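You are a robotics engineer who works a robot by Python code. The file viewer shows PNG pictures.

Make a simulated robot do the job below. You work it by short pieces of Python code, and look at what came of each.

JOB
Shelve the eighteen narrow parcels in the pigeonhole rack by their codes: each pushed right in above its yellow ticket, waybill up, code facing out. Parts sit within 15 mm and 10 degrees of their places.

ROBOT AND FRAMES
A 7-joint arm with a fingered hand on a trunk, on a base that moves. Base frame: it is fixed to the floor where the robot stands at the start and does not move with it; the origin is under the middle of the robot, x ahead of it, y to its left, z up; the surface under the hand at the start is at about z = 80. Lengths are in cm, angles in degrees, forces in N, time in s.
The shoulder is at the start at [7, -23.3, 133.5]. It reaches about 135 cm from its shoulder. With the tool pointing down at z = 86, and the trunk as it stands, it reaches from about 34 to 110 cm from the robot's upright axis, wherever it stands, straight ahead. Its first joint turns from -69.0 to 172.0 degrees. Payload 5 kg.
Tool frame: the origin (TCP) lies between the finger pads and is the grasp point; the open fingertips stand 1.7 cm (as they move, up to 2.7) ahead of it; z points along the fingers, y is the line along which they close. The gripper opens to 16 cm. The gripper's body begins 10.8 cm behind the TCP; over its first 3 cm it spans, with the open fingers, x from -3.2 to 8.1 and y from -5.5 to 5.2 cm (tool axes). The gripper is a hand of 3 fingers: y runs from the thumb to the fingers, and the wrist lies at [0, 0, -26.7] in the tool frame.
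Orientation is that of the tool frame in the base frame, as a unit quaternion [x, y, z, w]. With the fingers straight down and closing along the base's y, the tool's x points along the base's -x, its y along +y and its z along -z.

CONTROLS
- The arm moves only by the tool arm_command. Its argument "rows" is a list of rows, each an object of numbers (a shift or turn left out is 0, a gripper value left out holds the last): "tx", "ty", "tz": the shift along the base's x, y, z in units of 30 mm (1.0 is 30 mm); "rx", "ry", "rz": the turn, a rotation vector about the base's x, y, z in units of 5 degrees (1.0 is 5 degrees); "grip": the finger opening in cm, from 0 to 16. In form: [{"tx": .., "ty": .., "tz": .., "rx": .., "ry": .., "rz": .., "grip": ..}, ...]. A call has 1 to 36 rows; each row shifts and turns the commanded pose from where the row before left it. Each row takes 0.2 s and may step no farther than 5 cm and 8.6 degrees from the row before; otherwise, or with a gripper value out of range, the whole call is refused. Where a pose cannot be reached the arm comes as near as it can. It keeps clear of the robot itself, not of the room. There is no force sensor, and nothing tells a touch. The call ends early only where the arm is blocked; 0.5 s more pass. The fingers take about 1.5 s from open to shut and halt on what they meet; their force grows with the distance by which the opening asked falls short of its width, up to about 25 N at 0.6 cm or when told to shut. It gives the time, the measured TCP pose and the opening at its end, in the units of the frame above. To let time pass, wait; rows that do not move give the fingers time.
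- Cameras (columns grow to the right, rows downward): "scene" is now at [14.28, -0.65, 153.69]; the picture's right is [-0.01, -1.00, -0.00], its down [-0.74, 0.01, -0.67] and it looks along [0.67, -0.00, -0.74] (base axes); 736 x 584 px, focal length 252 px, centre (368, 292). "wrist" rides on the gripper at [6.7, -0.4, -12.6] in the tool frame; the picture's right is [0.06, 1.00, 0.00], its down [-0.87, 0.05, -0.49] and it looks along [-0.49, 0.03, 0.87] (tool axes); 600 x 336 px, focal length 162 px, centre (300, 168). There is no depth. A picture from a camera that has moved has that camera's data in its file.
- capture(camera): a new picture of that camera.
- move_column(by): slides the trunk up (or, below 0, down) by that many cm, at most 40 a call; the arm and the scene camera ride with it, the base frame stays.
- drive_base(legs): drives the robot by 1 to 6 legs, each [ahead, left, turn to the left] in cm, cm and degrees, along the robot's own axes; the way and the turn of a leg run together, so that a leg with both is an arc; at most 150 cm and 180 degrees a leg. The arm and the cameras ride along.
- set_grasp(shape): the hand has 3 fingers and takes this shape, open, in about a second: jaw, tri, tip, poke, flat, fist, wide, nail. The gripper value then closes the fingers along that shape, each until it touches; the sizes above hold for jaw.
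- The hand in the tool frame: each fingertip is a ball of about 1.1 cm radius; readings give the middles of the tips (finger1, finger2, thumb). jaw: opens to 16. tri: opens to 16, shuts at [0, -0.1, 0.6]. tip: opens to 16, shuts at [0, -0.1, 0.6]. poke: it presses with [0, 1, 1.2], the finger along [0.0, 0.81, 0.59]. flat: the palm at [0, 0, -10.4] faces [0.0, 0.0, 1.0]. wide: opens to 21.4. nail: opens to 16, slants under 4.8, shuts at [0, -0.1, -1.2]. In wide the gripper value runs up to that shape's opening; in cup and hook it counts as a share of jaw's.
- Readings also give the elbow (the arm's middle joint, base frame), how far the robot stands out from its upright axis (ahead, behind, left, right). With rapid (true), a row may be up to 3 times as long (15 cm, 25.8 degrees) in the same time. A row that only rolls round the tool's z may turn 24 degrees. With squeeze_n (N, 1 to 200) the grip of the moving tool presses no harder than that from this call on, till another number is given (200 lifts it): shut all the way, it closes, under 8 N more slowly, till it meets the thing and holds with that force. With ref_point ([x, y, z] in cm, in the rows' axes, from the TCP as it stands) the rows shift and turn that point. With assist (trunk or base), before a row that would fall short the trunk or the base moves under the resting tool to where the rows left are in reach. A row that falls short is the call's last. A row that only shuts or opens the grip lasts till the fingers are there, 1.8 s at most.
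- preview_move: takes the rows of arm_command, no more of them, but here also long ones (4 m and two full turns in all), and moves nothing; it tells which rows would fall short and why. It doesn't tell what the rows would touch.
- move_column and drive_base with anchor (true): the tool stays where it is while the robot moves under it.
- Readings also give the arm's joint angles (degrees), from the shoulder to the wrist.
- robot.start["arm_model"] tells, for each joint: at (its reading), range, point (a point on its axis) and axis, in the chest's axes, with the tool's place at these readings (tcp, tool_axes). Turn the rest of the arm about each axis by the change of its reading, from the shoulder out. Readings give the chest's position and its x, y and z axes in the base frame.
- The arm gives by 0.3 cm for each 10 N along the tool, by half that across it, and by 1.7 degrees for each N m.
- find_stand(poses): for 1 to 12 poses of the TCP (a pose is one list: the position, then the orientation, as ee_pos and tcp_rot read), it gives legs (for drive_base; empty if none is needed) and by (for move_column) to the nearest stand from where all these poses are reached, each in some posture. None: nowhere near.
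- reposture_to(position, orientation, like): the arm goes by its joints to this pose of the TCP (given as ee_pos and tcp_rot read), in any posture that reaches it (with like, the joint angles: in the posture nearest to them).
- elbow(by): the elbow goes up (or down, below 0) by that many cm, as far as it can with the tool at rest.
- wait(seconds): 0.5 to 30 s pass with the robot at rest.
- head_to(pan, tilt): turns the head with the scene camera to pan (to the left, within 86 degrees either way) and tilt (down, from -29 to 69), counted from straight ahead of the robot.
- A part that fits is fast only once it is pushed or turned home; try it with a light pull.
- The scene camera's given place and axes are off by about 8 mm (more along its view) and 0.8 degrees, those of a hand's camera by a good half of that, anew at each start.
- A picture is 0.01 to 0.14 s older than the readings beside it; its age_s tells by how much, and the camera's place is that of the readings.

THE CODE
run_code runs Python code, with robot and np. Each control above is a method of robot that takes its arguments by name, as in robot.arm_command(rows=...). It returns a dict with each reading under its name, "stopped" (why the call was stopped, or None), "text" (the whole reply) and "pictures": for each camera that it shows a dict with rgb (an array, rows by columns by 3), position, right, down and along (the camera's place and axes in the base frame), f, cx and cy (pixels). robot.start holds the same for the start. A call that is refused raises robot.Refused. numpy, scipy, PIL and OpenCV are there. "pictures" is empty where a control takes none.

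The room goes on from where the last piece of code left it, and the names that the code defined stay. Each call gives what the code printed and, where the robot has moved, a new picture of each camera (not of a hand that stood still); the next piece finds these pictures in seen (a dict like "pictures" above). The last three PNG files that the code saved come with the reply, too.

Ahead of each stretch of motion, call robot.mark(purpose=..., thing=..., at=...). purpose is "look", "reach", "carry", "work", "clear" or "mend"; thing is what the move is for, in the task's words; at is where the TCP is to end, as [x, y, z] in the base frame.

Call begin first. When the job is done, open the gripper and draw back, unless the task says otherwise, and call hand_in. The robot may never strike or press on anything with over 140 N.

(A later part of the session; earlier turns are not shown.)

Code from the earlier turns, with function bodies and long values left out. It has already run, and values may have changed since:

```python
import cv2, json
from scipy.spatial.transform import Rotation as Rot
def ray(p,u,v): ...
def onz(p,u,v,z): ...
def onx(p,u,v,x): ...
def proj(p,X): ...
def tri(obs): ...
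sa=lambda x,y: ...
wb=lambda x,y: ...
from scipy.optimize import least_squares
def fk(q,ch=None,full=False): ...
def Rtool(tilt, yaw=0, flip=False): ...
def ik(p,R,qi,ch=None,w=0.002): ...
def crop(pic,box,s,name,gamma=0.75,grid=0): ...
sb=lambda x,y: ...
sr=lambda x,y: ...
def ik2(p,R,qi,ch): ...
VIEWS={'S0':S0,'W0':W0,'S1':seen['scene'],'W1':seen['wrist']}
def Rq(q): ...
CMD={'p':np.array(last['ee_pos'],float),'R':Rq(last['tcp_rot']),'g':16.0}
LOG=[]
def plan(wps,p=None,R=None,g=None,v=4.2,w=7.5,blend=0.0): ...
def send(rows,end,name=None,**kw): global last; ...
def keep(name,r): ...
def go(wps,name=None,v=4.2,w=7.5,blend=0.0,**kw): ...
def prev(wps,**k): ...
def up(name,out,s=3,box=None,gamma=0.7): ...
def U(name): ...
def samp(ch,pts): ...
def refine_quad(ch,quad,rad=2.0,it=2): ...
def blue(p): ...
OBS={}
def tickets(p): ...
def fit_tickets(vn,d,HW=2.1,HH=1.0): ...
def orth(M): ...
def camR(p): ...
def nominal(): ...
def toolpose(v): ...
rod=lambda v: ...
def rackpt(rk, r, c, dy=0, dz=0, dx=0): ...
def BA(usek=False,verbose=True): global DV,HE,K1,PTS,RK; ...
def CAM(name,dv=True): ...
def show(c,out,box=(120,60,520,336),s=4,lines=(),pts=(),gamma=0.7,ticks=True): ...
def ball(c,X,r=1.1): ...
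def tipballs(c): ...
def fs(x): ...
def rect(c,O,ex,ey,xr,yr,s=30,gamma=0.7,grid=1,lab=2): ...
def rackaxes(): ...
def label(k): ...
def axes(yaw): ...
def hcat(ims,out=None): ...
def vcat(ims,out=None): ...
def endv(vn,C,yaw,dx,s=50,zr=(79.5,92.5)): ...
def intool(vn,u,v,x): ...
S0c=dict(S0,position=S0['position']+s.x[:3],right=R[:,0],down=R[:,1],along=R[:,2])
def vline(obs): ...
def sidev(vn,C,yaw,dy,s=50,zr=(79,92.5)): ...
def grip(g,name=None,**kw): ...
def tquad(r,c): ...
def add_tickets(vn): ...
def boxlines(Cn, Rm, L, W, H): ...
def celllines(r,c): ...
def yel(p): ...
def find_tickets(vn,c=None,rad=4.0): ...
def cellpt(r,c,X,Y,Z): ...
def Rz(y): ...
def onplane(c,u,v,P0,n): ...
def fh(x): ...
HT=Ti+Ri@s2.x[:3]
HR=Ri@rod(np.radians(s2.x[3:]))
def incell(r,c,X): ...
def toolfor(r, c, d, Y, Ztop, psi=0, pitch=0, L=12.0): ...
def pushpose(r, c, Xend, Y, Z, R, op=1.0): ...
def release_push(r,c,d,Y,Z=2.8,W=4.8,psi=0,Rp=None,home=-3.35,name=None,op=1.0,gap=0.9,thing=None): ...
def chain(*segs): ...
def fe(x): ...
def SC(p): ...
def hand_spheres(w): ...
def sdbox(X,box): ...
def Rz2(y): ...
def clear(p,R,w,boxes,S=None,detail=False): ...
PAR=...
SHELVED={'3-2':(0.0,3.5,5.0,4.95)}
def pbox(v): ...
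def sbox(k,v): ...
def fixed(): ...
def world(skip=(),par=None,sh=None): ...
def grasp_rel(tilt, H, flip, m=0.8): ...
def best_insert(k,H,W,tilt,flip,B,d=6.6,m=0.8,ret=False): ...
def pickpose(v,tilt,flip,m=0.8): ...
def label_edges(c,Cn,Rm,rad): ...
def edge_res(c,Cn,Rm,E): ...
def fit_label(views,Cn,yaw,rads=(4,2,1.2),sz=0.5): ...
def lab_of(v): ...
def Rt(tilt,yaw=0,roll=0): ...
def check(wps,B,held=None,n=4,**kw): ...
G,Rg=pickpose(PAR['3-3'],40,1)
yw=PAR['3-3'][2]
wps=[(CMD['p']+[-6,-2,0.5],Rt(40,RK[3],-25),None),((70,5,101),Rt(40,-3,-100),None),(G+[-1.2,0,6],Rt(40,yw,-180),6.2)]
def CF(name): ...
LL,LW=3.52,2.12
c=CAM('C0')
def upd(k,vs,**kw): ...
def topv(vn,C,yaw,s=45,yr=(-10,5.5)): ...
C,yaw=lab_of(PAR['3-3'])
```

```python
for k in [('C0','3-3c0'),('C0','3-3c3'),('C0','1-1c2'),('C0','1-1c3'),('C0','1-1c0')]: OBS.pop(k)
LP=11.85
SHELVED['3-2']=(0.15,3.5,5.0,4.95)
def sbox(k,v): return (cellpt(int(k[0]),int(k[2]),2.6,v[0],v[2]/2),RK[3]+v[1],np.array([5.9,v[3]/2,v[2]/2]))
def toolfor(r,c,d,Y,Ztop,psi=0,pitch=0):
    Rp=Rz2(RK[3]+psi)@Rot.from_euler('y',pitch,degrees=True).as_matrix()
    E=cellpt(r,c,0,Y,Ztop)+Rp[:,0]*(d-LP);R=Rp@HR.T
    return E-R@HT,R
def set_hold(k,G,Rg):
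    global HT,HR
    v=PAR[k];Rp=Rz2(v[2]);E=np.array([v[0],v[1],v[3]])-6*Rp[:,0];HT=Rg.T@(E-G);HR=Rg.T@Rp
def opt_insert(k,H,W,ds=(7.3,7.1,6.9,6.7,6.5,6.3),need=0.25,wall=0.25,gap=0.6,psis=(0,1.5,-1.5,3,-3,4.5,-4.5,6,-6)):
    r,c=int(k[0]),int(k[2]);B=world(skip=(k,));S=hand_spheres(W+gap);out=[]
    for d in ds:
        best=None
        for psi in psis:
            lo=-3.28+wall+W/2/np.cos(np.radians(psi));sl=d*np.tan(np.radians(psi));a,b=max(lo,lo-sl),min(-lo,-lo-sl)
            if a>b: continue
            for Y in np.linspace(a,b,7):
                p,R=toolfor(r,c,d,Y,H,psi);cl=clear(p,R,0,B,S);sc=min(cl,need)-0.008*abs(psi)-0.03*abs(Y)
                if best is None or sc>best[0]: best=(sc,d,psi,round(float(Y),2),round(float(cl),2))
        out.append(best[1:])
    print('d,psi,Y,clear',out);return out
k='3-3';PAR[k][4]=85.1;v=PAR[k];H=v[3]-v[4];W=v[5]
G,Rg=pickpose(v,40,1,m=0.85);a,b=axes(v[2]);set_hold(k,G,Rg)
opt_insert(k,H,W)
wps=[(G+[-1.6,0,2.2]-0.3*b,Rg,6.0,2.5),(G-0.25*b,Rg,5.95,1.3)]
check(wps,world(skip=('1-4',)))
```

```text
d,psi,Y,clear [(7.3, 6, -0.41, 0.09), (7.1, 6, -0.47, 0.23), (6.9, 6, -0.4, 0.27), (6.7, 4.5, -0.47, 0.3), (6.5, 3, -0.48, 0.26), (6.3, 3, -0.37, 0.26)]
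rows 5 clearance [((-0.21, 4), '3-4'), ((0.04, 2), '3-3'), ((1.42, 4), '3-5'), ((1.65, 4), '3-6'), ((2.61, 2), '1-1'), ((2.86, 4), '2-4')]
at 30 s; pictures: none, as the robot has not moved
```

```python
G,Rg=pickpose(v,40,1,m=0.8);set_hold(k,G,Rg)
robot.mark(purpose="reach",thing="parcel 3-3",at=G.tolist())
rows,end=chain(([(G+[-1.6,0,2.2]-0.3*b,Rg,6.1,2.5),(G-0.25*b,Rg,6.05,1.3)],{}))
rows.append(dict(grip=3.9));r=send(rows,(end[0],end[1],3.9),'C1',squeeze_n=18);print(r['fingertips'])
robot.mark(purpose="carry",thing="parcel 3-3",at=toolfor(3,3,6.8,-0.45,H,4.5)[0].tolist())
pre=toolfor(3,3,-2.0,-0.4,H+0.9,4.5)
wps=[(CMD['p']+[0,-0.4,4.5],None,None,2.5),(pre[0]+[-3.5,0,-0.5],pre[1],None),(*pre,None,3)]
check(wps,world(skip=(k,)),held=(HT,HR,W,H),blend=0.5)
assert 4.5<r['opening']<5.4
r=go(wps,'C2',blend=0.5);print(r['fingertips'])
hcat([show(CF('C1'),None,(180,20,420,260),3,gamma=0.6),show(CF('C2'),None,(180,0,420,260),3,gamma=0.6)],'a.png')
```

```text
C1 t 32.4 rows 6 ee [65.12, 1.7, 87.71] err [-0.    0.19 -0.08] [0.1  0.08 0.39] open 4.96 q [89.9, 10.7, -127.0, 103.5, -57.6, -48.3, -84.2] 
[[1.48, 3.55, 0.61], [-1.46, 3.48, 0.64], [-0.08, -3.58, 0.38]]
rows 8 clearance [((0.11, 0), '3-4'), ((0.11, 0), 'P1-4'), ((0.78, 0), '1-4'), ((1.74, 7), 'Prack'), ((1.81, 0), '3-5'), ((2.14, 0), '3-6')]
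C2 t 34.5 rows 8 ee [75.49, 3.7, 104.53] err [ 0.04 -0.07 -0.05] [ 0.12 -0.02  0.35] open 4.94 q [101.7, 14.5, -120.1, 101.0, -55.8, -33.8, -98.7] 
[[1.48, 3.55, 0.61], [-1.46, 3.48, 0.64], [-0.08, -3.58, 0.38]]
at 34 s; pictures: scene, wrist, a.png
```

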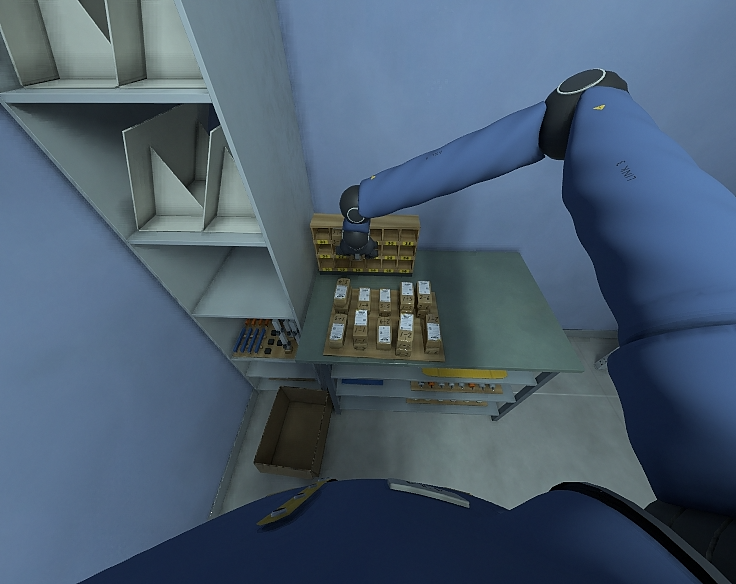

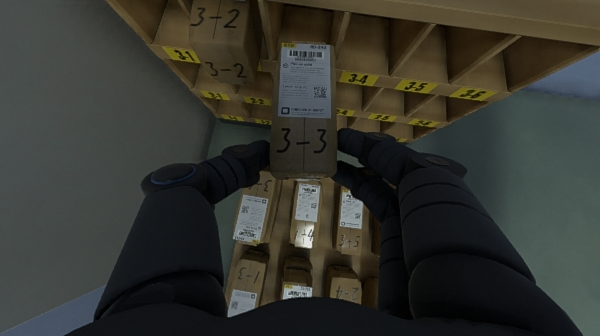

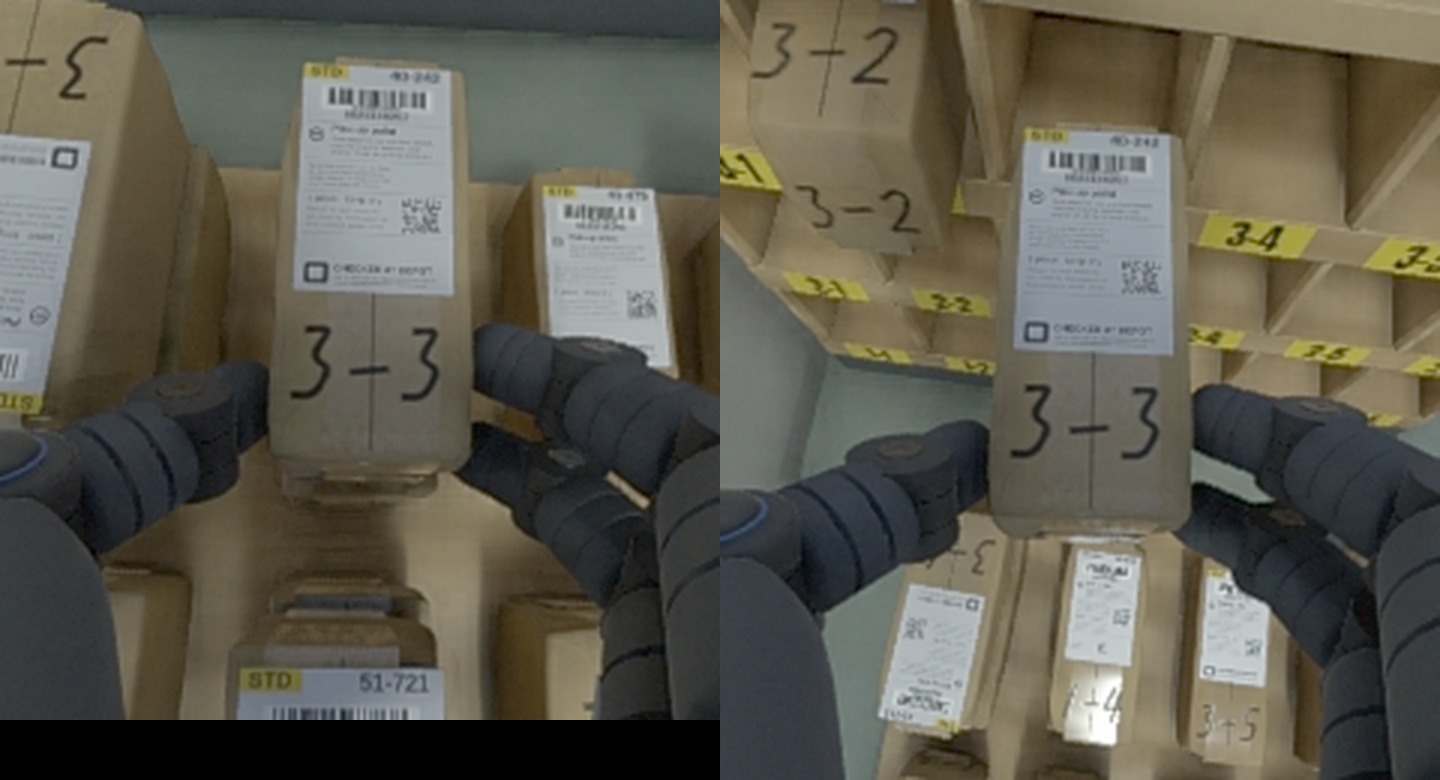

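```python
def locate(vn,verbose=True):
    DV[vn]=np.zeros(6);d=find_tickets(vn)
    if len(d)>=2:
        X=np.array([rackpt(RK,*k) for k in d]);uv=np.array(list(d.values()))
        def f(x):
            DV[vn]=x;return np.r_[(proj(CAM(vn),X)-uv).ravel()/0.4,x[:3]/0.1,x[3:]/0.1]
        s=least_squares(f,np.zeros(6),loss='soft_l1');DV[vn]=s.x
    c=CAM(vn)
    if verbose: print(vn,'tickets',len(d),'dv',DV[vn],'tp-cmd',c['tp']-VIEWS[vn]['cp'],np.degrees(cv2.Rodrigues(c['tR']@VIEWS[vn]['cR'].T)[0].ravel()))
    return c
def inhand(vn,off=(8.0,0.0),rads=(5,2.5,1.2)):
    """refit HT,HR from the waybill; off: label centre in the parcel's frame"""
    global HT,HR
    c=CAM(vn);x=np.zeros(6);o=np.array([off[0],off[1],0])
    def pose(x):
        R=HR@rod(np.radians(x[3:]));t=HT+HR@x[:3];return t,R
    for rad in rads:
        t,R=pose(x);E=label_edges(c,c['tp']+c['tR']@(t+R@o),c['tR']@R,rad)
        def f(x):
            t,R=pose(x);return np.r_[edge_res(c,c['tp']+c['tR']@(t+R@o),c['tR']@R,E)/0.4,x[:3]/[0.3,0.3,0.15],x[3:]/[1.2,1.5,2]]
        s=least_squares(f,x,loss='soft_l1');x=s.x
    HT,HR=pose(x);print('in hand: change',x,'pts',len(E),'res',round(0.4*np.median(np.abs(s.fun[:-6])),2))
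    return c['tp']+c['tR']@HT,c['tR']@HR
def report(k,E,Rp):
    r,c=int(k[0]),int(k[2]);print('end top',incell(r,c,E),'nose top',incell(r,c,E+LP*Rp[:,0]),'rpy',Rot.from_matrix(Rz2(RK[3]).T@Rp).as_euler('xyz',degrees=True))
c=locate('C2');E,Rp=inhand('C2');report(k,E,Rp)
upd('1-4',['C2'],sz=2);upd('3-4',['C2'],sz=2)
hcat([show(CF('C2'),None,(200,0,400,220),5,gamma=0.6,lines=boxlines(E,Rp,LP,W,0.01)+celllines(3,3)+celllines(3,4)),topv('C2',cellpt(3,2,4.7,0,5.0),RK[3],s=60)],'a.png')
```

```text
C2 tickets 9 dv [-0.04  0.02 -0.09 -0.01  0.01  0.02] tp-cmd [ 0.01 -0.12 -0.15] [0.06 0.03 0.32]
in hand: change [ 0.09 -0.1  -0.02 -0.09  0.62  1.09] pts 48 res 0.11
end top [-13.7   -1.71   4.84] nose top [-1.91 -0.49  4.71] rpy [-0.02  0.65  5.92]
1-4 label [71.56  1.33 85.14 -2.46] pts [48] med res [0.11]
3-4 label [ 68.34  10.72  90.21 174.86] pts [45] med res [0.07]
at 34 s; pictures: a.png
```

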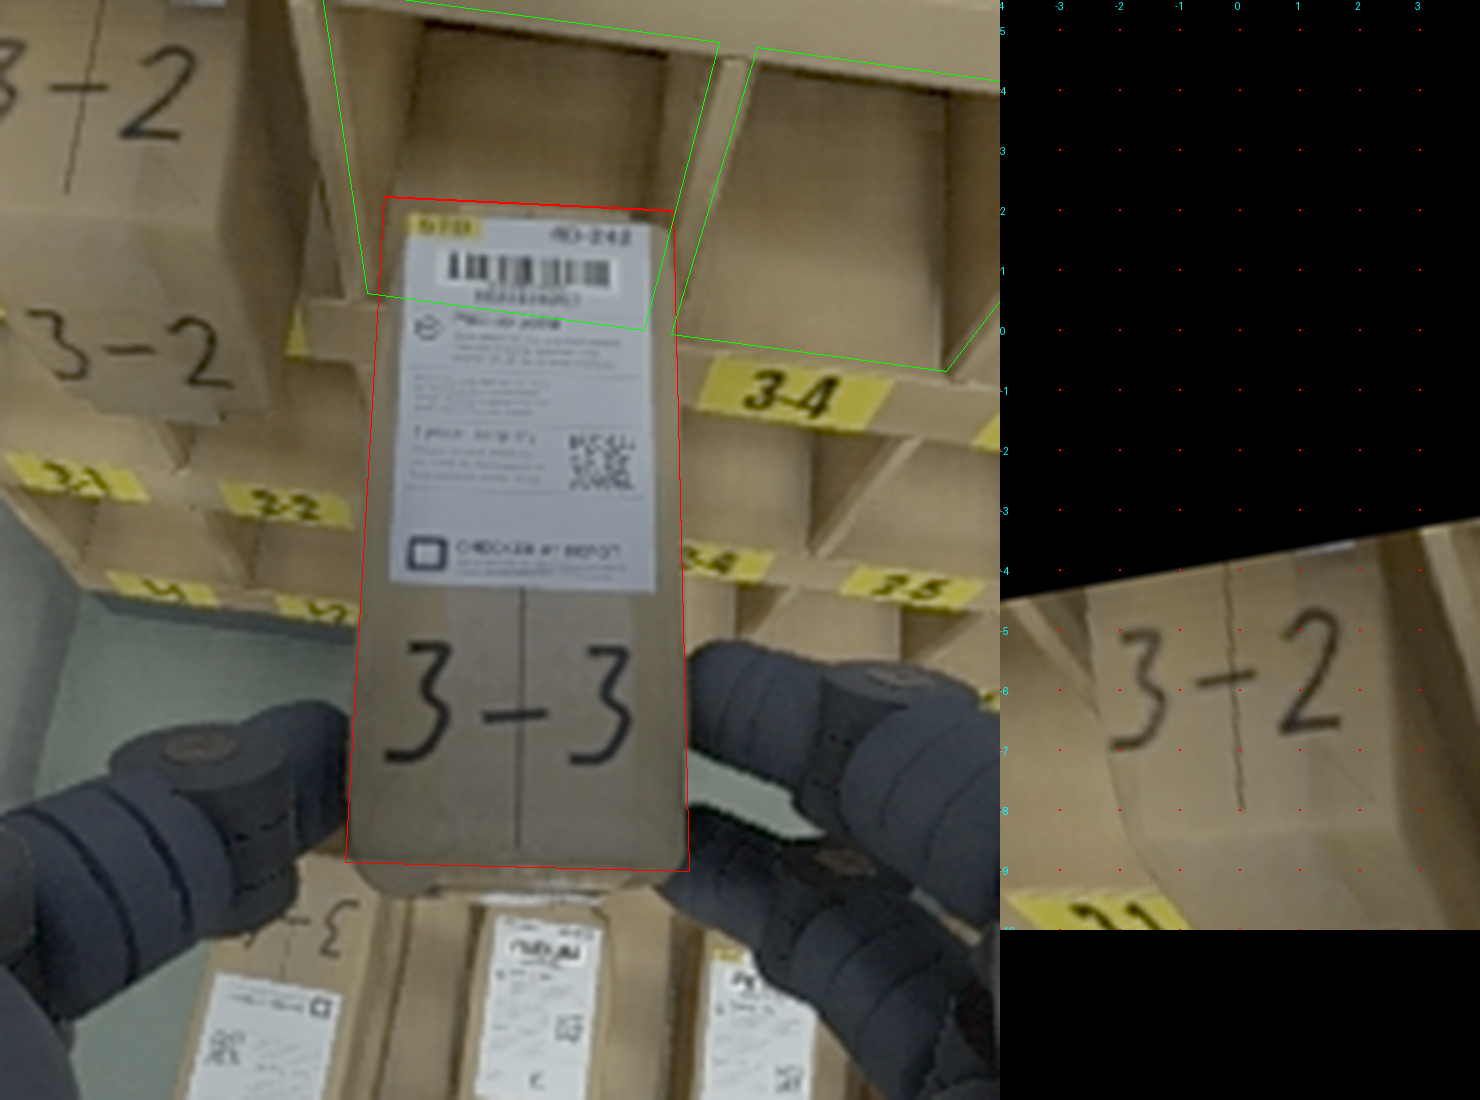

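```python
def sync(vn,f=0.8):
    c=CAM(vn);v=VIEWS[vn];CMD['p']=CMD['p']+f*(c['tp']-v['cp']);CMD['R']=rod(f*cv2.Rodrigues(c['tR']@v['cR'].T)[0].ravel())@CMD['R']
def insert(k,H,W,d,Y,psi,name,pitch=0):
    r,c=int(k[0]),int(k[2]);t=np.tan(np.radians(psi));up=min(0.75,(6.0-H)/2)
    wps=[(*toolfor(r,c,-0.3,Y,H+up,psi,pitch),None,2.0),(*toolfor(r,c,d-1.6,Y,H+up*0.8,psi),None,2.2),(*toolfor(r,c,d,Y,H+0.05,psi),None,1.2)]
    robot.mark(purpose="carry",thing="parcel "+k,at=wps[-1][0].tolist())
    return go(wps,name)
def push_rows(k,H,W,d,Y,psi,Yf=-0.1,tilt=None,home=-3.15,op=1.0,gap=0.6,Z=None):
    r,c=int(k[0]),int(k[2]);ex,ey=rackaxes();R=CMD['R'];a,_=axes(RK[3]+psi);Z=min(2.8,H-1.3) if Z is None else Z
    flip=R[1,1]<0;Rp=Rtool(40 if tilt is None else tilt,RK[3],flip)
    Yt=Y-(LP-d)*np.sin(np.radians(psi));Xe=d-LP
    front=max((CMD['p']+R@[s*1.5,W/2+1.3,0.6]-cellpt(r,c,Xe,Yt,0))@a for s in (1,-1))+1.0
    pre=pushpose(r,c,Xe-0.6,Yt,Z,Rp,op);mid=pushpose(r,c,Xe-0.1,Yt,Z,Rp,op);fin=pushpose(r,c,home,Yf,Z,Rp,op)
    rows=[dict(grip=float(W+gap))];CMD['g']=W+gap
    r2,end=chain(([(CMD['p']-a*(front+0.7),R,None,2.6)],{}),([(pre,Rp,op,2.0),(mid,Rp,op,1.0),(fin,Rp,op,0.9)],{}))
    robot.mark(purpose="work",thing="parcel "+k,at=fin.tolist())
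    return rows+r2,end
sync('C2');H=89.22-85.14;PAR['1-4'][4]=81.05
r=insert(k,H,W,6.8,-0.45,4.5,'C3');c=locate('C3');E=c['tp']+c['tR']@HT;report(k,E,c['tR']@HR)
im1=show(CF('C3'),None,(180,0,420,240),3,gamma=0.6,lines=boxlines(E,c['tR']@HR,LP,W,0.01))
assert np.abs(LOG[-1][3]).max()<0.35
r=send(*push_rows(k,H,W,6.8,-0.45,4.5,Yf=-0.2),'C4');print(r['fingertips']);c=locate('C4')
hcat([im1,show(CF('C4'),None,(180,0,420,240),3,gamma=0.6,lines=boxlines(cellpt(3,3,-3.35,0,H),Rz2(RK[3]),LP,W,0.01))],'a.png')
topv('C4',cellpt(3,3,4.6,0,H),RK[3],s=60,yr=(-10,-1)).save('b.png')
```

```text
C3 t 36.1 rows 6 ee [84.13, 4.2, 103.82] err [-0.04  0.09  0.09] [-0.02 -0.13  0.2 ] open 4.94 q [99.6, 12.0, -120.7, 88.3, -50.5, -29.5, -106.7] 
C3 tickets 1 dv [0. 0. 0. 0. 0. 0.] tp-cmd [0.06 0.01 0.1 ] [-0.04 -0.15  0.16]
end top [-4.97 -0.84  4.23] nose top [6.84 0.12 4.26] rpy [-0.05 -0.15  4.66]
C4 t 39.0 rows 10 ee [81.61, 6.37, 103.57] err [-0.51  0.17  0.32] [ 0.33  0.22 -0.08] open 0.83 q [98.7, 9.3, -118.9, 88.4, -56.5, -30.2, -99.3] 
[[1.43, 1.24, 0.5], [-1.41, 1.46, 0.58], [0.03, -1.54, 0.4]]
C4 tickets 5 dv [-0.04  0.08 -0.1   0.03  0.    0.  ] tp-cmd [-0.53  0.23  0.21] [ 0.31  0.19 -0.19]
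at 39 s; pictures: scene, wrist, a.png, b.png
```

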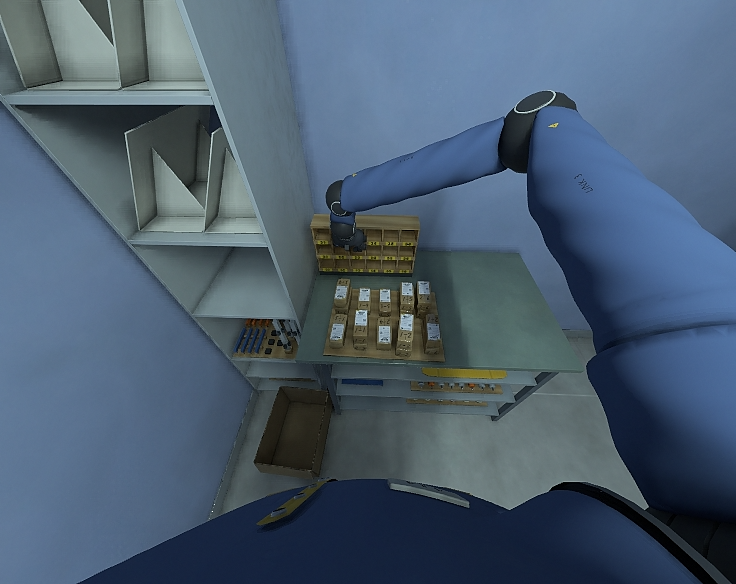

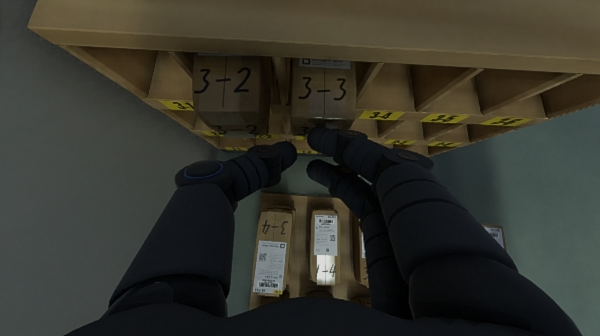

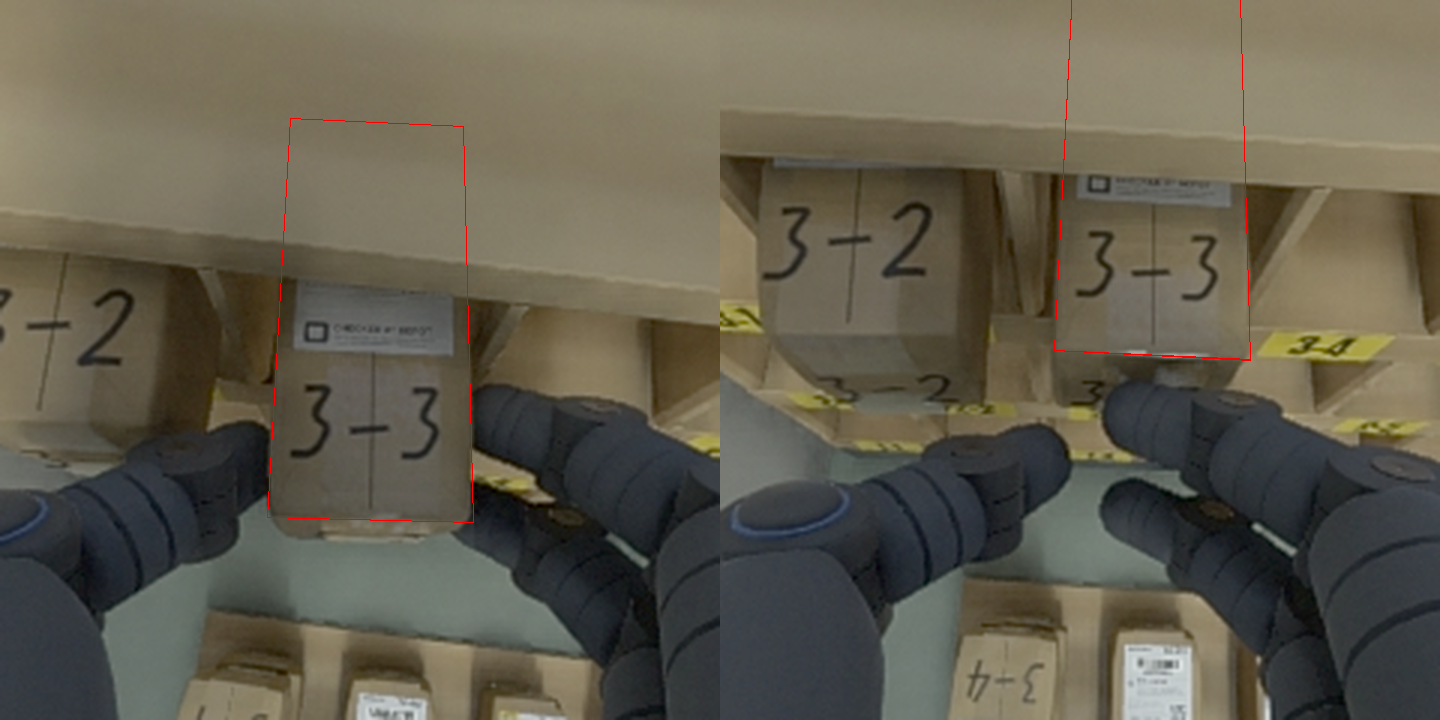

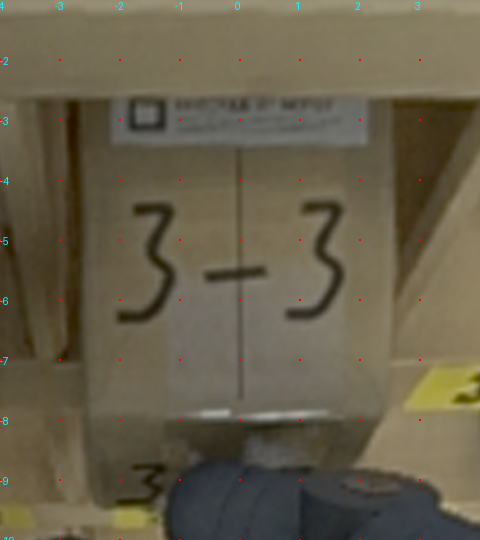

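```python
SHELVED['3-3']=(0.0,0.0,H,W);del PAR['3-3']
def grasp_rel(tilt,H,flip,m=0.8,dep=1.0):
    t=np.radians(tilt);al=m+1.5*np.cos(t)-0.57*np.sin(t);lead=1.5*np.sin(t)-0.57*np.cos(t);trail=-1.5*np.sin(t)-0.57*np.cos(t)
    return np.array([al,0,max(-dep-lead,-H+1.25-trail)]),Rtool(tilt,0,flip)
k='3-4';upd(k,['C2','C4'],sz=0.2);v=PAR[k]
G,Rg=pickpose(v,14,1,m=0.9);print(G,np.abs(Rg-Rt(-14,v[2]-180,0)).max(),clear(G,Rg,6.4,world(skip=(k,)),detail=True))
ex,ey=rackaxes()
wps=[(CMD['p']-5*ex,Rt(36,RK[3],-165),2.0),((72,8,100),Rt(12,-3,-90),4.5),(G+[-1.0,0,5.5],Rt(-10,v[2]-180,0),6.5)]
check(wps,world(),w=8.2);prev(wps,w=8.2)
robot.mark(purpose="reach",thing="parcel 3-4",at=G.tolist())
r=go(wps,'D0',w=8.2);locate('D0');upd(k,['D0'],sz=0.2)
hcat([show(CAM('D0'),None,(130,40,470,336),3,gamma=0.6),topv('D0',*lab_of(v),s=55)],'a.png')
```

```text
3-4 label [ 68.32  10.73  90.3  174.85] pts [45, 48] med res [0.16, 0.15]
[74.07 10.21 89.49] 2.220446049250313e-16 [(2.33, '3-6', 17), (3.02, 's3-2', 71), (3.33, '1-4', 34), (3.56, 's3-3', 54)]
rows 24 clearance [((0.21, 0), 's3-3'), ((1.82, 0), 's3-2'), ((3.22, 23), '3-4'), ((3.61, 0), 'rack'), ((7.57, 23), '3-6'), ((8.49, 23), '1-4')]
24 every row is in reach
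fingertips at the last pose, as now bent (base frame): [[71.6, 11.8, 94.8], [74.6, 11.7, 94.2], [72.8, 8.8, 94.6]]
D0 t 44.5 rows 24 ee [73.01, 10.34, 95.1] err [-0.06  0.13  0.11] [ 0.1  -0.01 -0.27] open 6.36 q [91.1, -1.4, -116.4, 56.5, -72.4, 23.9, 64.6] 
D0 tickets 6 dv [ 0.02 -0.06 -0.04 -0.02  0.01  0.  ] tp-cmd [-0.02  0.09  0.04] [ 0.11  0.03 -0.26]
3-4 label [ 68.26  10.79  90.21 174.66] pts [48] med res [0.09]
at 44 s; pictures: scene, wrist, a.png
```

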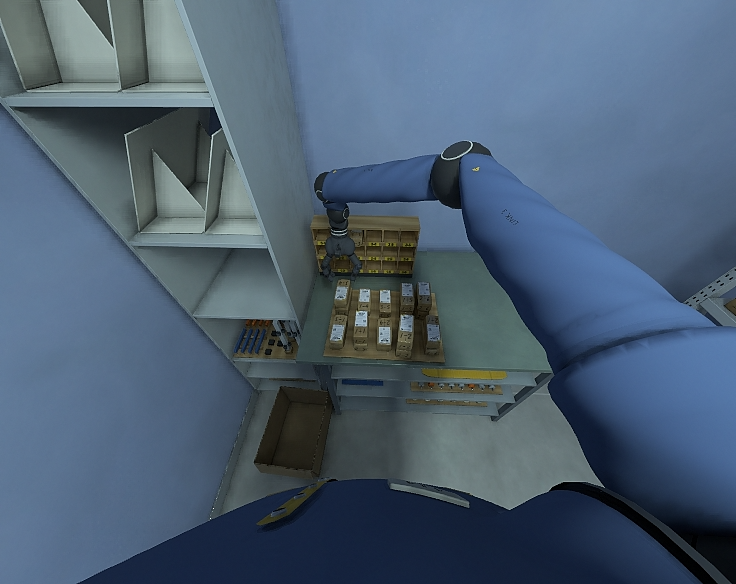

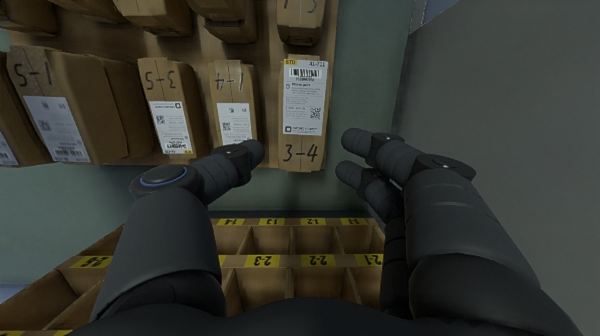

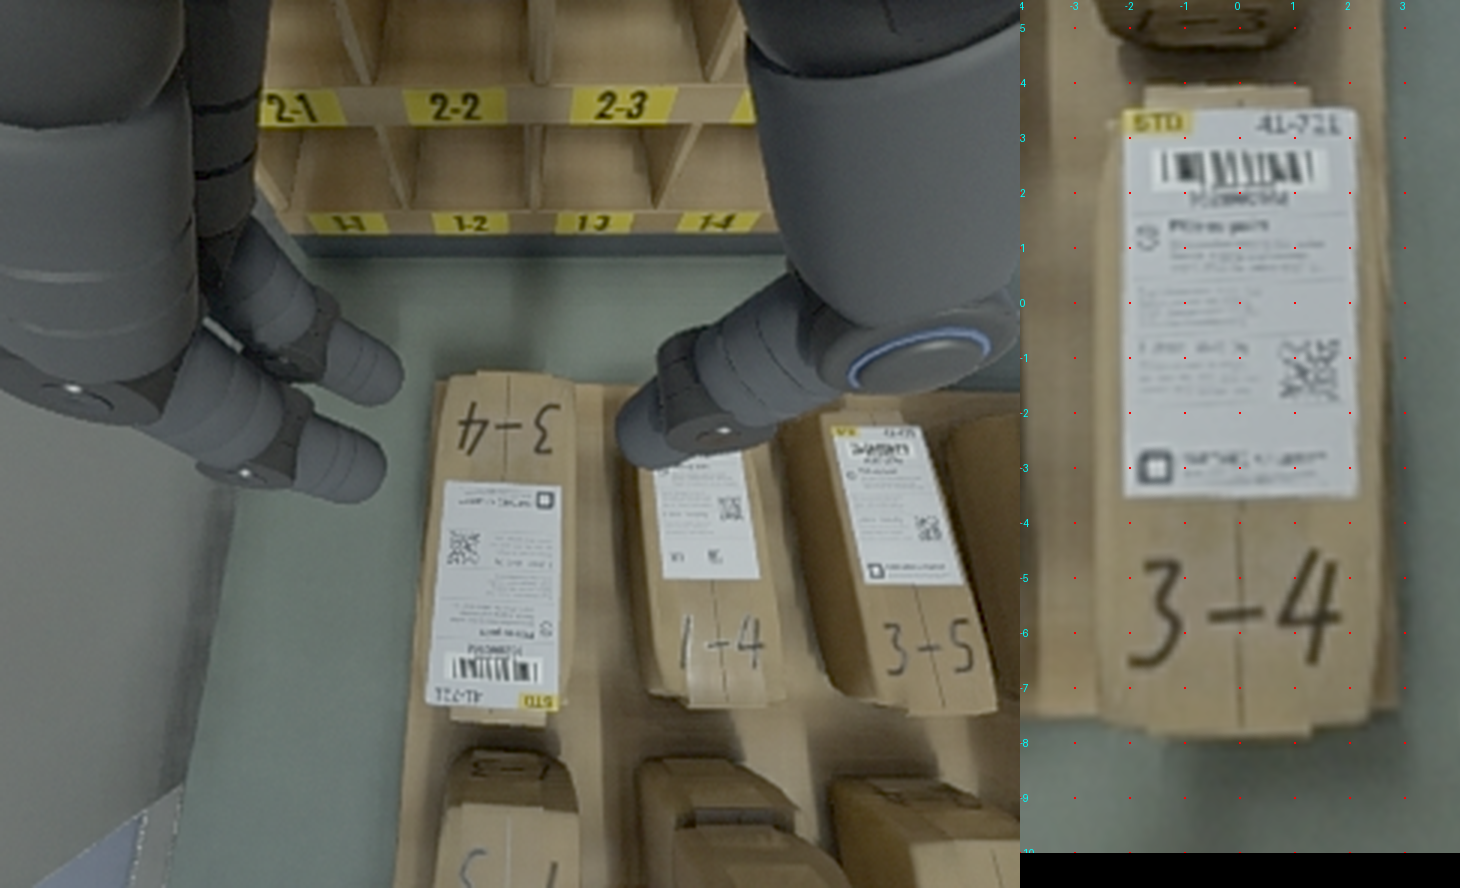

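```python
print(vline([(S0c,120+203/4,100),(S0c,120+670/4,100+990/4),(CAM('A1'),634/4,1037/4),(CAM('A3'),812/4,820/4),(CAM('A3'),841/4,950/4),(CAM('D0'),130+182/3,40+788/3),(CAM('D0'),130+166/3,40+885/3)]))
c=CAM('D0');print('table left edge',onz(c,130+236/3,40+510/3,80.5),onz(c,130+168/3,40+885/3,80.5),onz(CF('C0'),100+297/4,190/4,80.5),onz(CF('C0'),100+212/4,670/4,80.5))
sync('D0');v=PAR[k];v[5]=5.1;H=v[3]-v[4];W=v[5]
G,Rg=pickpose(v,17,1,m=0.9);set_hold(k,G,Rg);print(G,clear(G,Rg,6.2,world(skip=(k,)),detail=True))
opt_insert(k,H,W)
pre=toolfor(3,4,-2.0,-0.45,H+0.8,4.5);yw=v[2]-180
wps=[(G+[-2.5,0,5.5],Rt(-15,yw,-3),None,2.5),((69,5,101),Rt(0,-3,-60),None),((69,0,104),Rt(10,0,-125),None),(*pre,None)]
check(wps,world(skip=(k,)),held=(HT,HR,W,H),p=G,R=Rg,g=3.9,w=8.2,blend=0.5)
```

```text
(array([57.73, 27.  ]), array([-0.34, -0.65,  0.72,  0.04,  0.12,  1.27, -1.68]))
table left edge [72.32 25.53 80.5 ] [56.12 26.23 80.5 ] [89.11 24.62 80.5 ] [66.13 25.48 80.5 ]
[74.07 10.24 89.32] [(1.99, 's3-2', 71), (2.09, '3-6', 17), (2.61, 's3-3', 71), (3.26, '1-4', 34)]
d,psi,Y,clear [(7.3, 1.5, -0.48, -0.22), (7.1, 3, -0.48, -0.12), (6.9, 4.5, -0.47, -0.03), (6.7, 6, -0.43, 0.07), (6.5, 6, -0.47, 0.22), (6.3, 6, -0.38, 0.25)]
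rows 27 clearance [((0.19, 0), 'P3-6'), ((1.74, 26), 'Prack'), ((1.99, 0), '3-6'), ((2.16, 0), 's3-2'), ((2.79, 0), 's3-3'), ((2.79, 26), 'Ps3-3')]
at 44 s; pictures: none, as the robot has not moved
```

```python
G,Rg=pickpose(v,17,1,m=0.8);set_hold(k,G,Rg)
def grasp(k,G,Rg,W,name,via=None,op=1.2,bias=0.0):
    a,b=axes(PAR[k][2]);robot.mark(purpose="reach",thing="parcel "+k,at=G.tolist())
    rows,end=chain(([(G+(-0.8*a+[0,0,2.2] if via is None else via)+bias*b,Rg,W+op,2.5),(G+bias*b,Rg,W+op-0.05,1.3)],{}))
    rows.append(dict(grip=float(W-1.2)));r=send(rows,(end[0],end[1],W-1.2),name,squeeze_n=18);print(r['fingertips'])
    t=np.array(r['fingertips']);assert W-0.7<r['opening']<W+0.4 and abs(t[0,1]-t[1,1])<0.4
    return r
r=grasp(k,G,Rg,W,'D1',via=np.array([0,0,2.2]))
pre=toolfor(3,4,-2.0,-0.45,H+0.8,4.0)
wps=[(G+[-2.5,0,5.5],Rt(-15,yw,-3),None,2.5),((69,5,101),Rt(0,-3,-60),None),((69,0,104),Rt(10,0,-125),None),(*pre,None)]
prev(wps,w=8.2,blend=0.5)
robot.mark(purpose="carry",thing="parcel 3-4",at=toolfor(3,4,6.7,-0.45,H,5)[0].tolist())
r=go(wps,'D2',w=8.2,blend=0.5);print(r['fingertips'])
c=locate('D2');E,Rp=inhand('D2',off=(7.95,0));report(k,E,Rp);upd('3-6',['D2'],sz=2)
show(CF('D2'),'a.png',(150,0,450,336),4,gamma=0.6,lines=boxlines(E,Rp,LP,W,0.01)+celllines(3,4)+celllines(3,5))
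```

```text
D1 t 47.6 rows 6 ee [74.2, 10.41, 89.38] err [0.03 0.17 0.06] [-0.11 -0.3   0.03] open 5.0 q [86.5, -10.2, -128.1, 37.6, -72.8, 40.3, 55.1] 
[[1.58, 3.4, 0.63], [-1.44, 3.49, 0.59], [-0.01, -3.74, 0.4]]
27 every row is in reach
fingertips at the last pose, as now bent (base frame): [[77.3, -6.7, 105.2], [74.5, -6.9, 104.3], [75.6, 0.4, 105.0]]
D2 t 54.2 rows 27 ee [75.54, -3.41, 105.32] err [-0.07  0.03  0.01] [0.31 0.21 0.27] open 5.0 q [108.5, 16.2, -126.1, 92.7, -53.5, -0.2, -105.7] 
[[1.58, 3.4, 0.63], [-1.44, 3.49, 0.59], [-0.01, -3.74, 0.4]]
D2 tickets 5 dv [ 0.01  0.08  0.06  0.04 -0.02  0.01] tp-cmd [-0.07  0.11  0.04] [0.3  0.15 0.28]
in hand: change [ 0.29  0.03 -0.01 -0.5   0.93  0.78] pts 48 res 0.11
end top [-13.6   -1.27   5.26] nose top [-1.8  -0.22  5.03] rpy [-0.19  1.07  5.06]
3-6 Traceback (most recent call last):
  File "code44", line 15, in <module>
    c=locate('D2');E,Rp=inhand('D2',off=(7.95,0));report(k,E,Rp);upd('3-6',['D2'],sz=2)
                                                                 ~~~^^^^^^^^^^^^^^^^^^^
  File "code37", line 9, in upd
    print(k,end=' ');Cn,yw=fit_label(vs,*lab_of(PAR[k]),**kw);ce=Cn-2.0*Rz2(yw)[:,0];PAR[k][:4]=[float(ce[0]),float(ce[1]),float(yw),float(Cn[2])];return Cn,yw
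                           ~~~~~~~~~^^^^^^^^^^^^^^^^^^^^^^^^^
  File "code35", line 29, in fit_label
    s=least_squares(f,x,loss='cauchy');x=s.x
  File "code35", line 28, in <lambda>
    f=lambda x:np.r_[np.concatenate([edge_res(c,x[:3],Rz2(x[3]),E) for c,E in zip(cs,Es) if len(E)>3])/0.4,(x[2]-x0[2])/sz]
                     ~~~~~~~~~~~~~~^^^^^^^^^^^^^^^^^^^^^^^^^^^^^^^^^^^^^^^^^^^^^^^^^^^^^^^^^^^^^^^^^^^
ValueError: need at least one array to concatenate
at 54 s; pictures: scene, wrist
```

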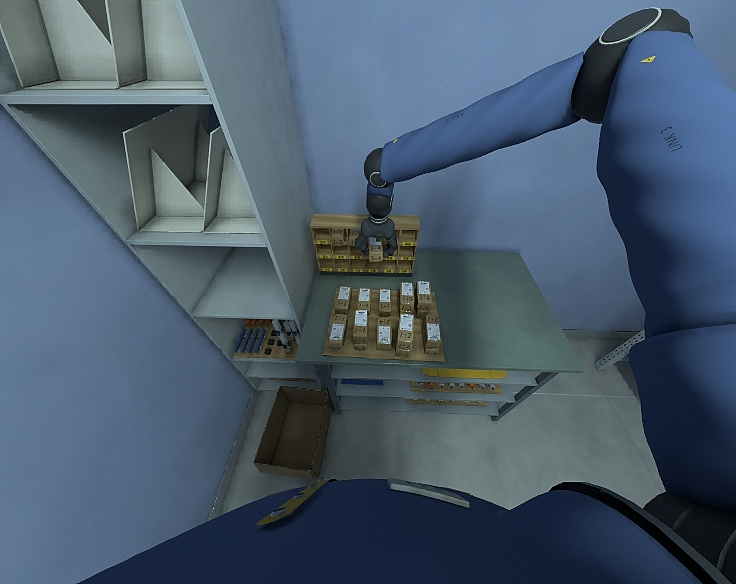

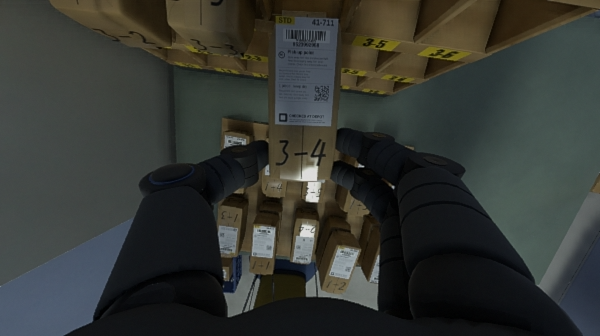

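```python
VIEWS['S3']=seen['scene']
C,yaw=np.array([68.1,10.29,90.25]),-2.2
a_,b_=axes(yaw)
hcat([sidev('C0',C+2*a_,yaw,-2.6,s=42,zr=(80,92)),sidev('A1',C+2*a_,yaw,-2.6,s=42,zr=(80,92))],'a.png')
fit_label([SC(VIEWS['S3']),CAM('D2')],np.array([71.4,10.1,85.8]),-2,sz=0.5)
hcat([show(CF('D2'),None,(180,0,420,300),3,gamma=0.6,lines=boxlines(E,Rp,LP,W,0.01)+celllines(3,4)+celllines(3,5)),show(SC(VIEWS['S3']),None,(325,278,400,355),11)],'b.png')
```

```text
label [73.12 10.45 84.38 -6.88] pts [41, 8] med res [0.17, 0.2]
at 54 s; pictures: a.png, b.png
```

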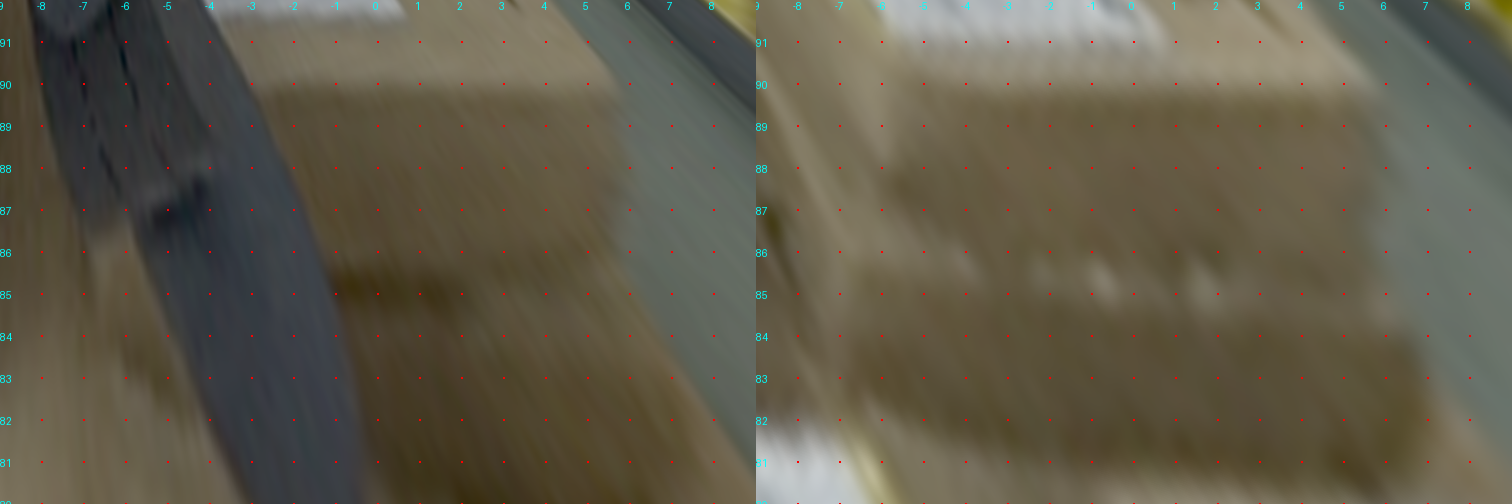

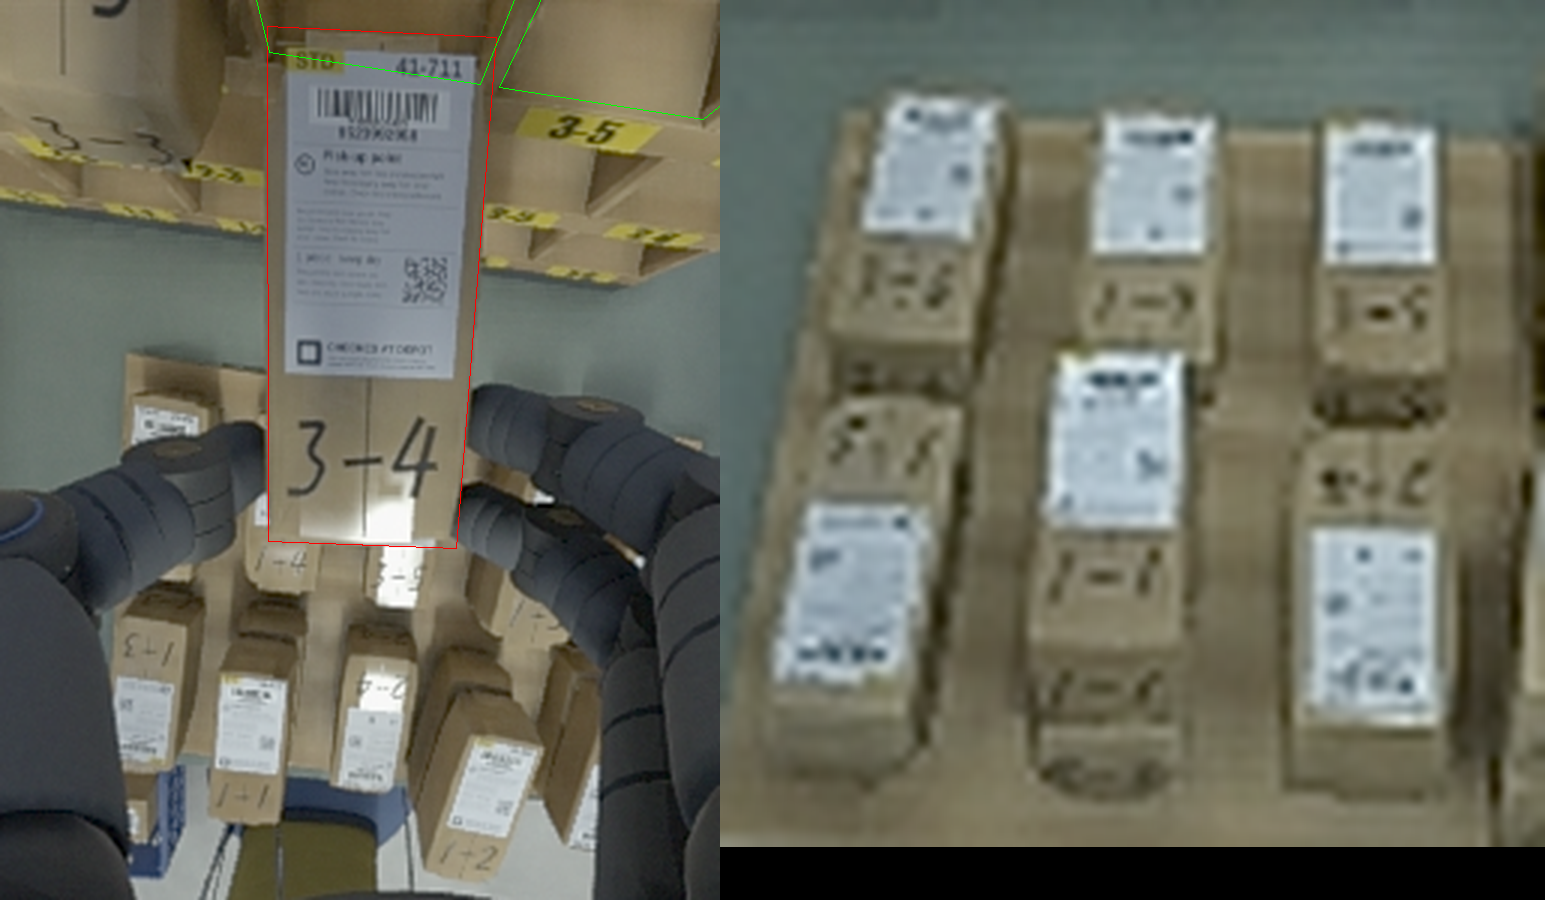

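```python
H=4.5;PAR['3-6'][:5]=[69.7,10.3,-6,85.7,81.05]
sync('D2');opt_insert(k,H,W,ds=(7.0,6.8,6.6))
def finish(k,H,W,d,Y,psi,tag,Yf=-0.15,tilt=None,pitch=0,Z=None,home=-3.45):
    r_,c_=int(k[0]),int(k[2]);flip=CMD['R'][1,1]<0;CC=CF if flip else CAM;box=(180,0,420,240) if flip else (180,50,420,290)
    r=insert(k,H,W,d,Y,psi,tag+'3',pitch);c=locate(tag+'3');E=c['tp']+c['tR']@HT;report(k,E,c['tR']@HR)
    im1=show(CC(tag+'3'),None,box,3,gamma=0.6,lines=boxlines(E,c['tR']@HR,LP,W,0.01 if flip else H));im1.save('a.png')
    assert np.abs(LOG[-1][3]).max()<0.35 and abs(r['opening']-VIEWS[tag+'2']['open'])<0.15
    r=send(*push_rows(k,H,W,d,Y,psi,Yf=Yf,tilt=tilt,home=home,Z=Z),tag+'4');print(r['fingertips']);c=locate(tag+'4')
    hcat([im1,show(CC(tag+'4'),None,box,3,gamma=0.6,lines=boxlines(cellpt(r_,c_,-3.35,0,H),Rz2(RK[3]),LP,W,0.01 if flip else H))],'a.png')
    if flip: rect(c,cellpt(r_,c_,0,0,H),-rackaxes()[1],rackaxes()[0],(-11,5),(-5,3),50,gamma=0.55,lab=1).save('b.png')
    SHELVED[k]=(0.0,0.0,H,W);PAR.pop(k,None)
finish(k,H,W,6.8,-0.45,5,'D',tilt=30)
```

```text
d,psi,Y,clear [(7.0, 6, -0.43, 0.18), (6.8, 6, -0.43, 0.28), (6.6, 4.5, -0.47, 0.28)]
D3 t 56.0 rows 6 ee [84.06, -3.38, 104.68] err [-0.08 -0.06 -0.  ] [-0.21 -0.03  0.05] open 5.0 q [103.6, 13.8, -123.3, 78.6, -54.7, 2.2, -115.0] 
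D3 tickets 0 dv [0. 0. 0. 0. 0. 0.] tp-cmd [-0.03 -0.14  0.05] [-0.21 -0.08  0.11]
end top [-5.06 -1.03  4.59] nose top [6.74 0.02 4.61] rpy [-0.21 -0.07  5.11]
D4 t 58.9 rows 10 ee [81.22, -0.97, 103.58] err [-0.21  0.05  0.03] [-0.01 -0.02 -0.13] open 0.88 q [103.8, 13.7, -124.2, 89.4, -53.1, -16.0, -102.1] 
[[1.5, 1.19, 0.51], [-1.52, 1.41, 0.6], [-0.04, -1.46, 0.43]]
D4 tickets 5 dv [ 0.    0.04 -0.07  0.02  0.    0.02] tp-cmd [-0.17  0.03 -0.01] [-0.05 -0.01 -0.15]
at 59 s; pictures: scene, wrist, a.png, b.png
```

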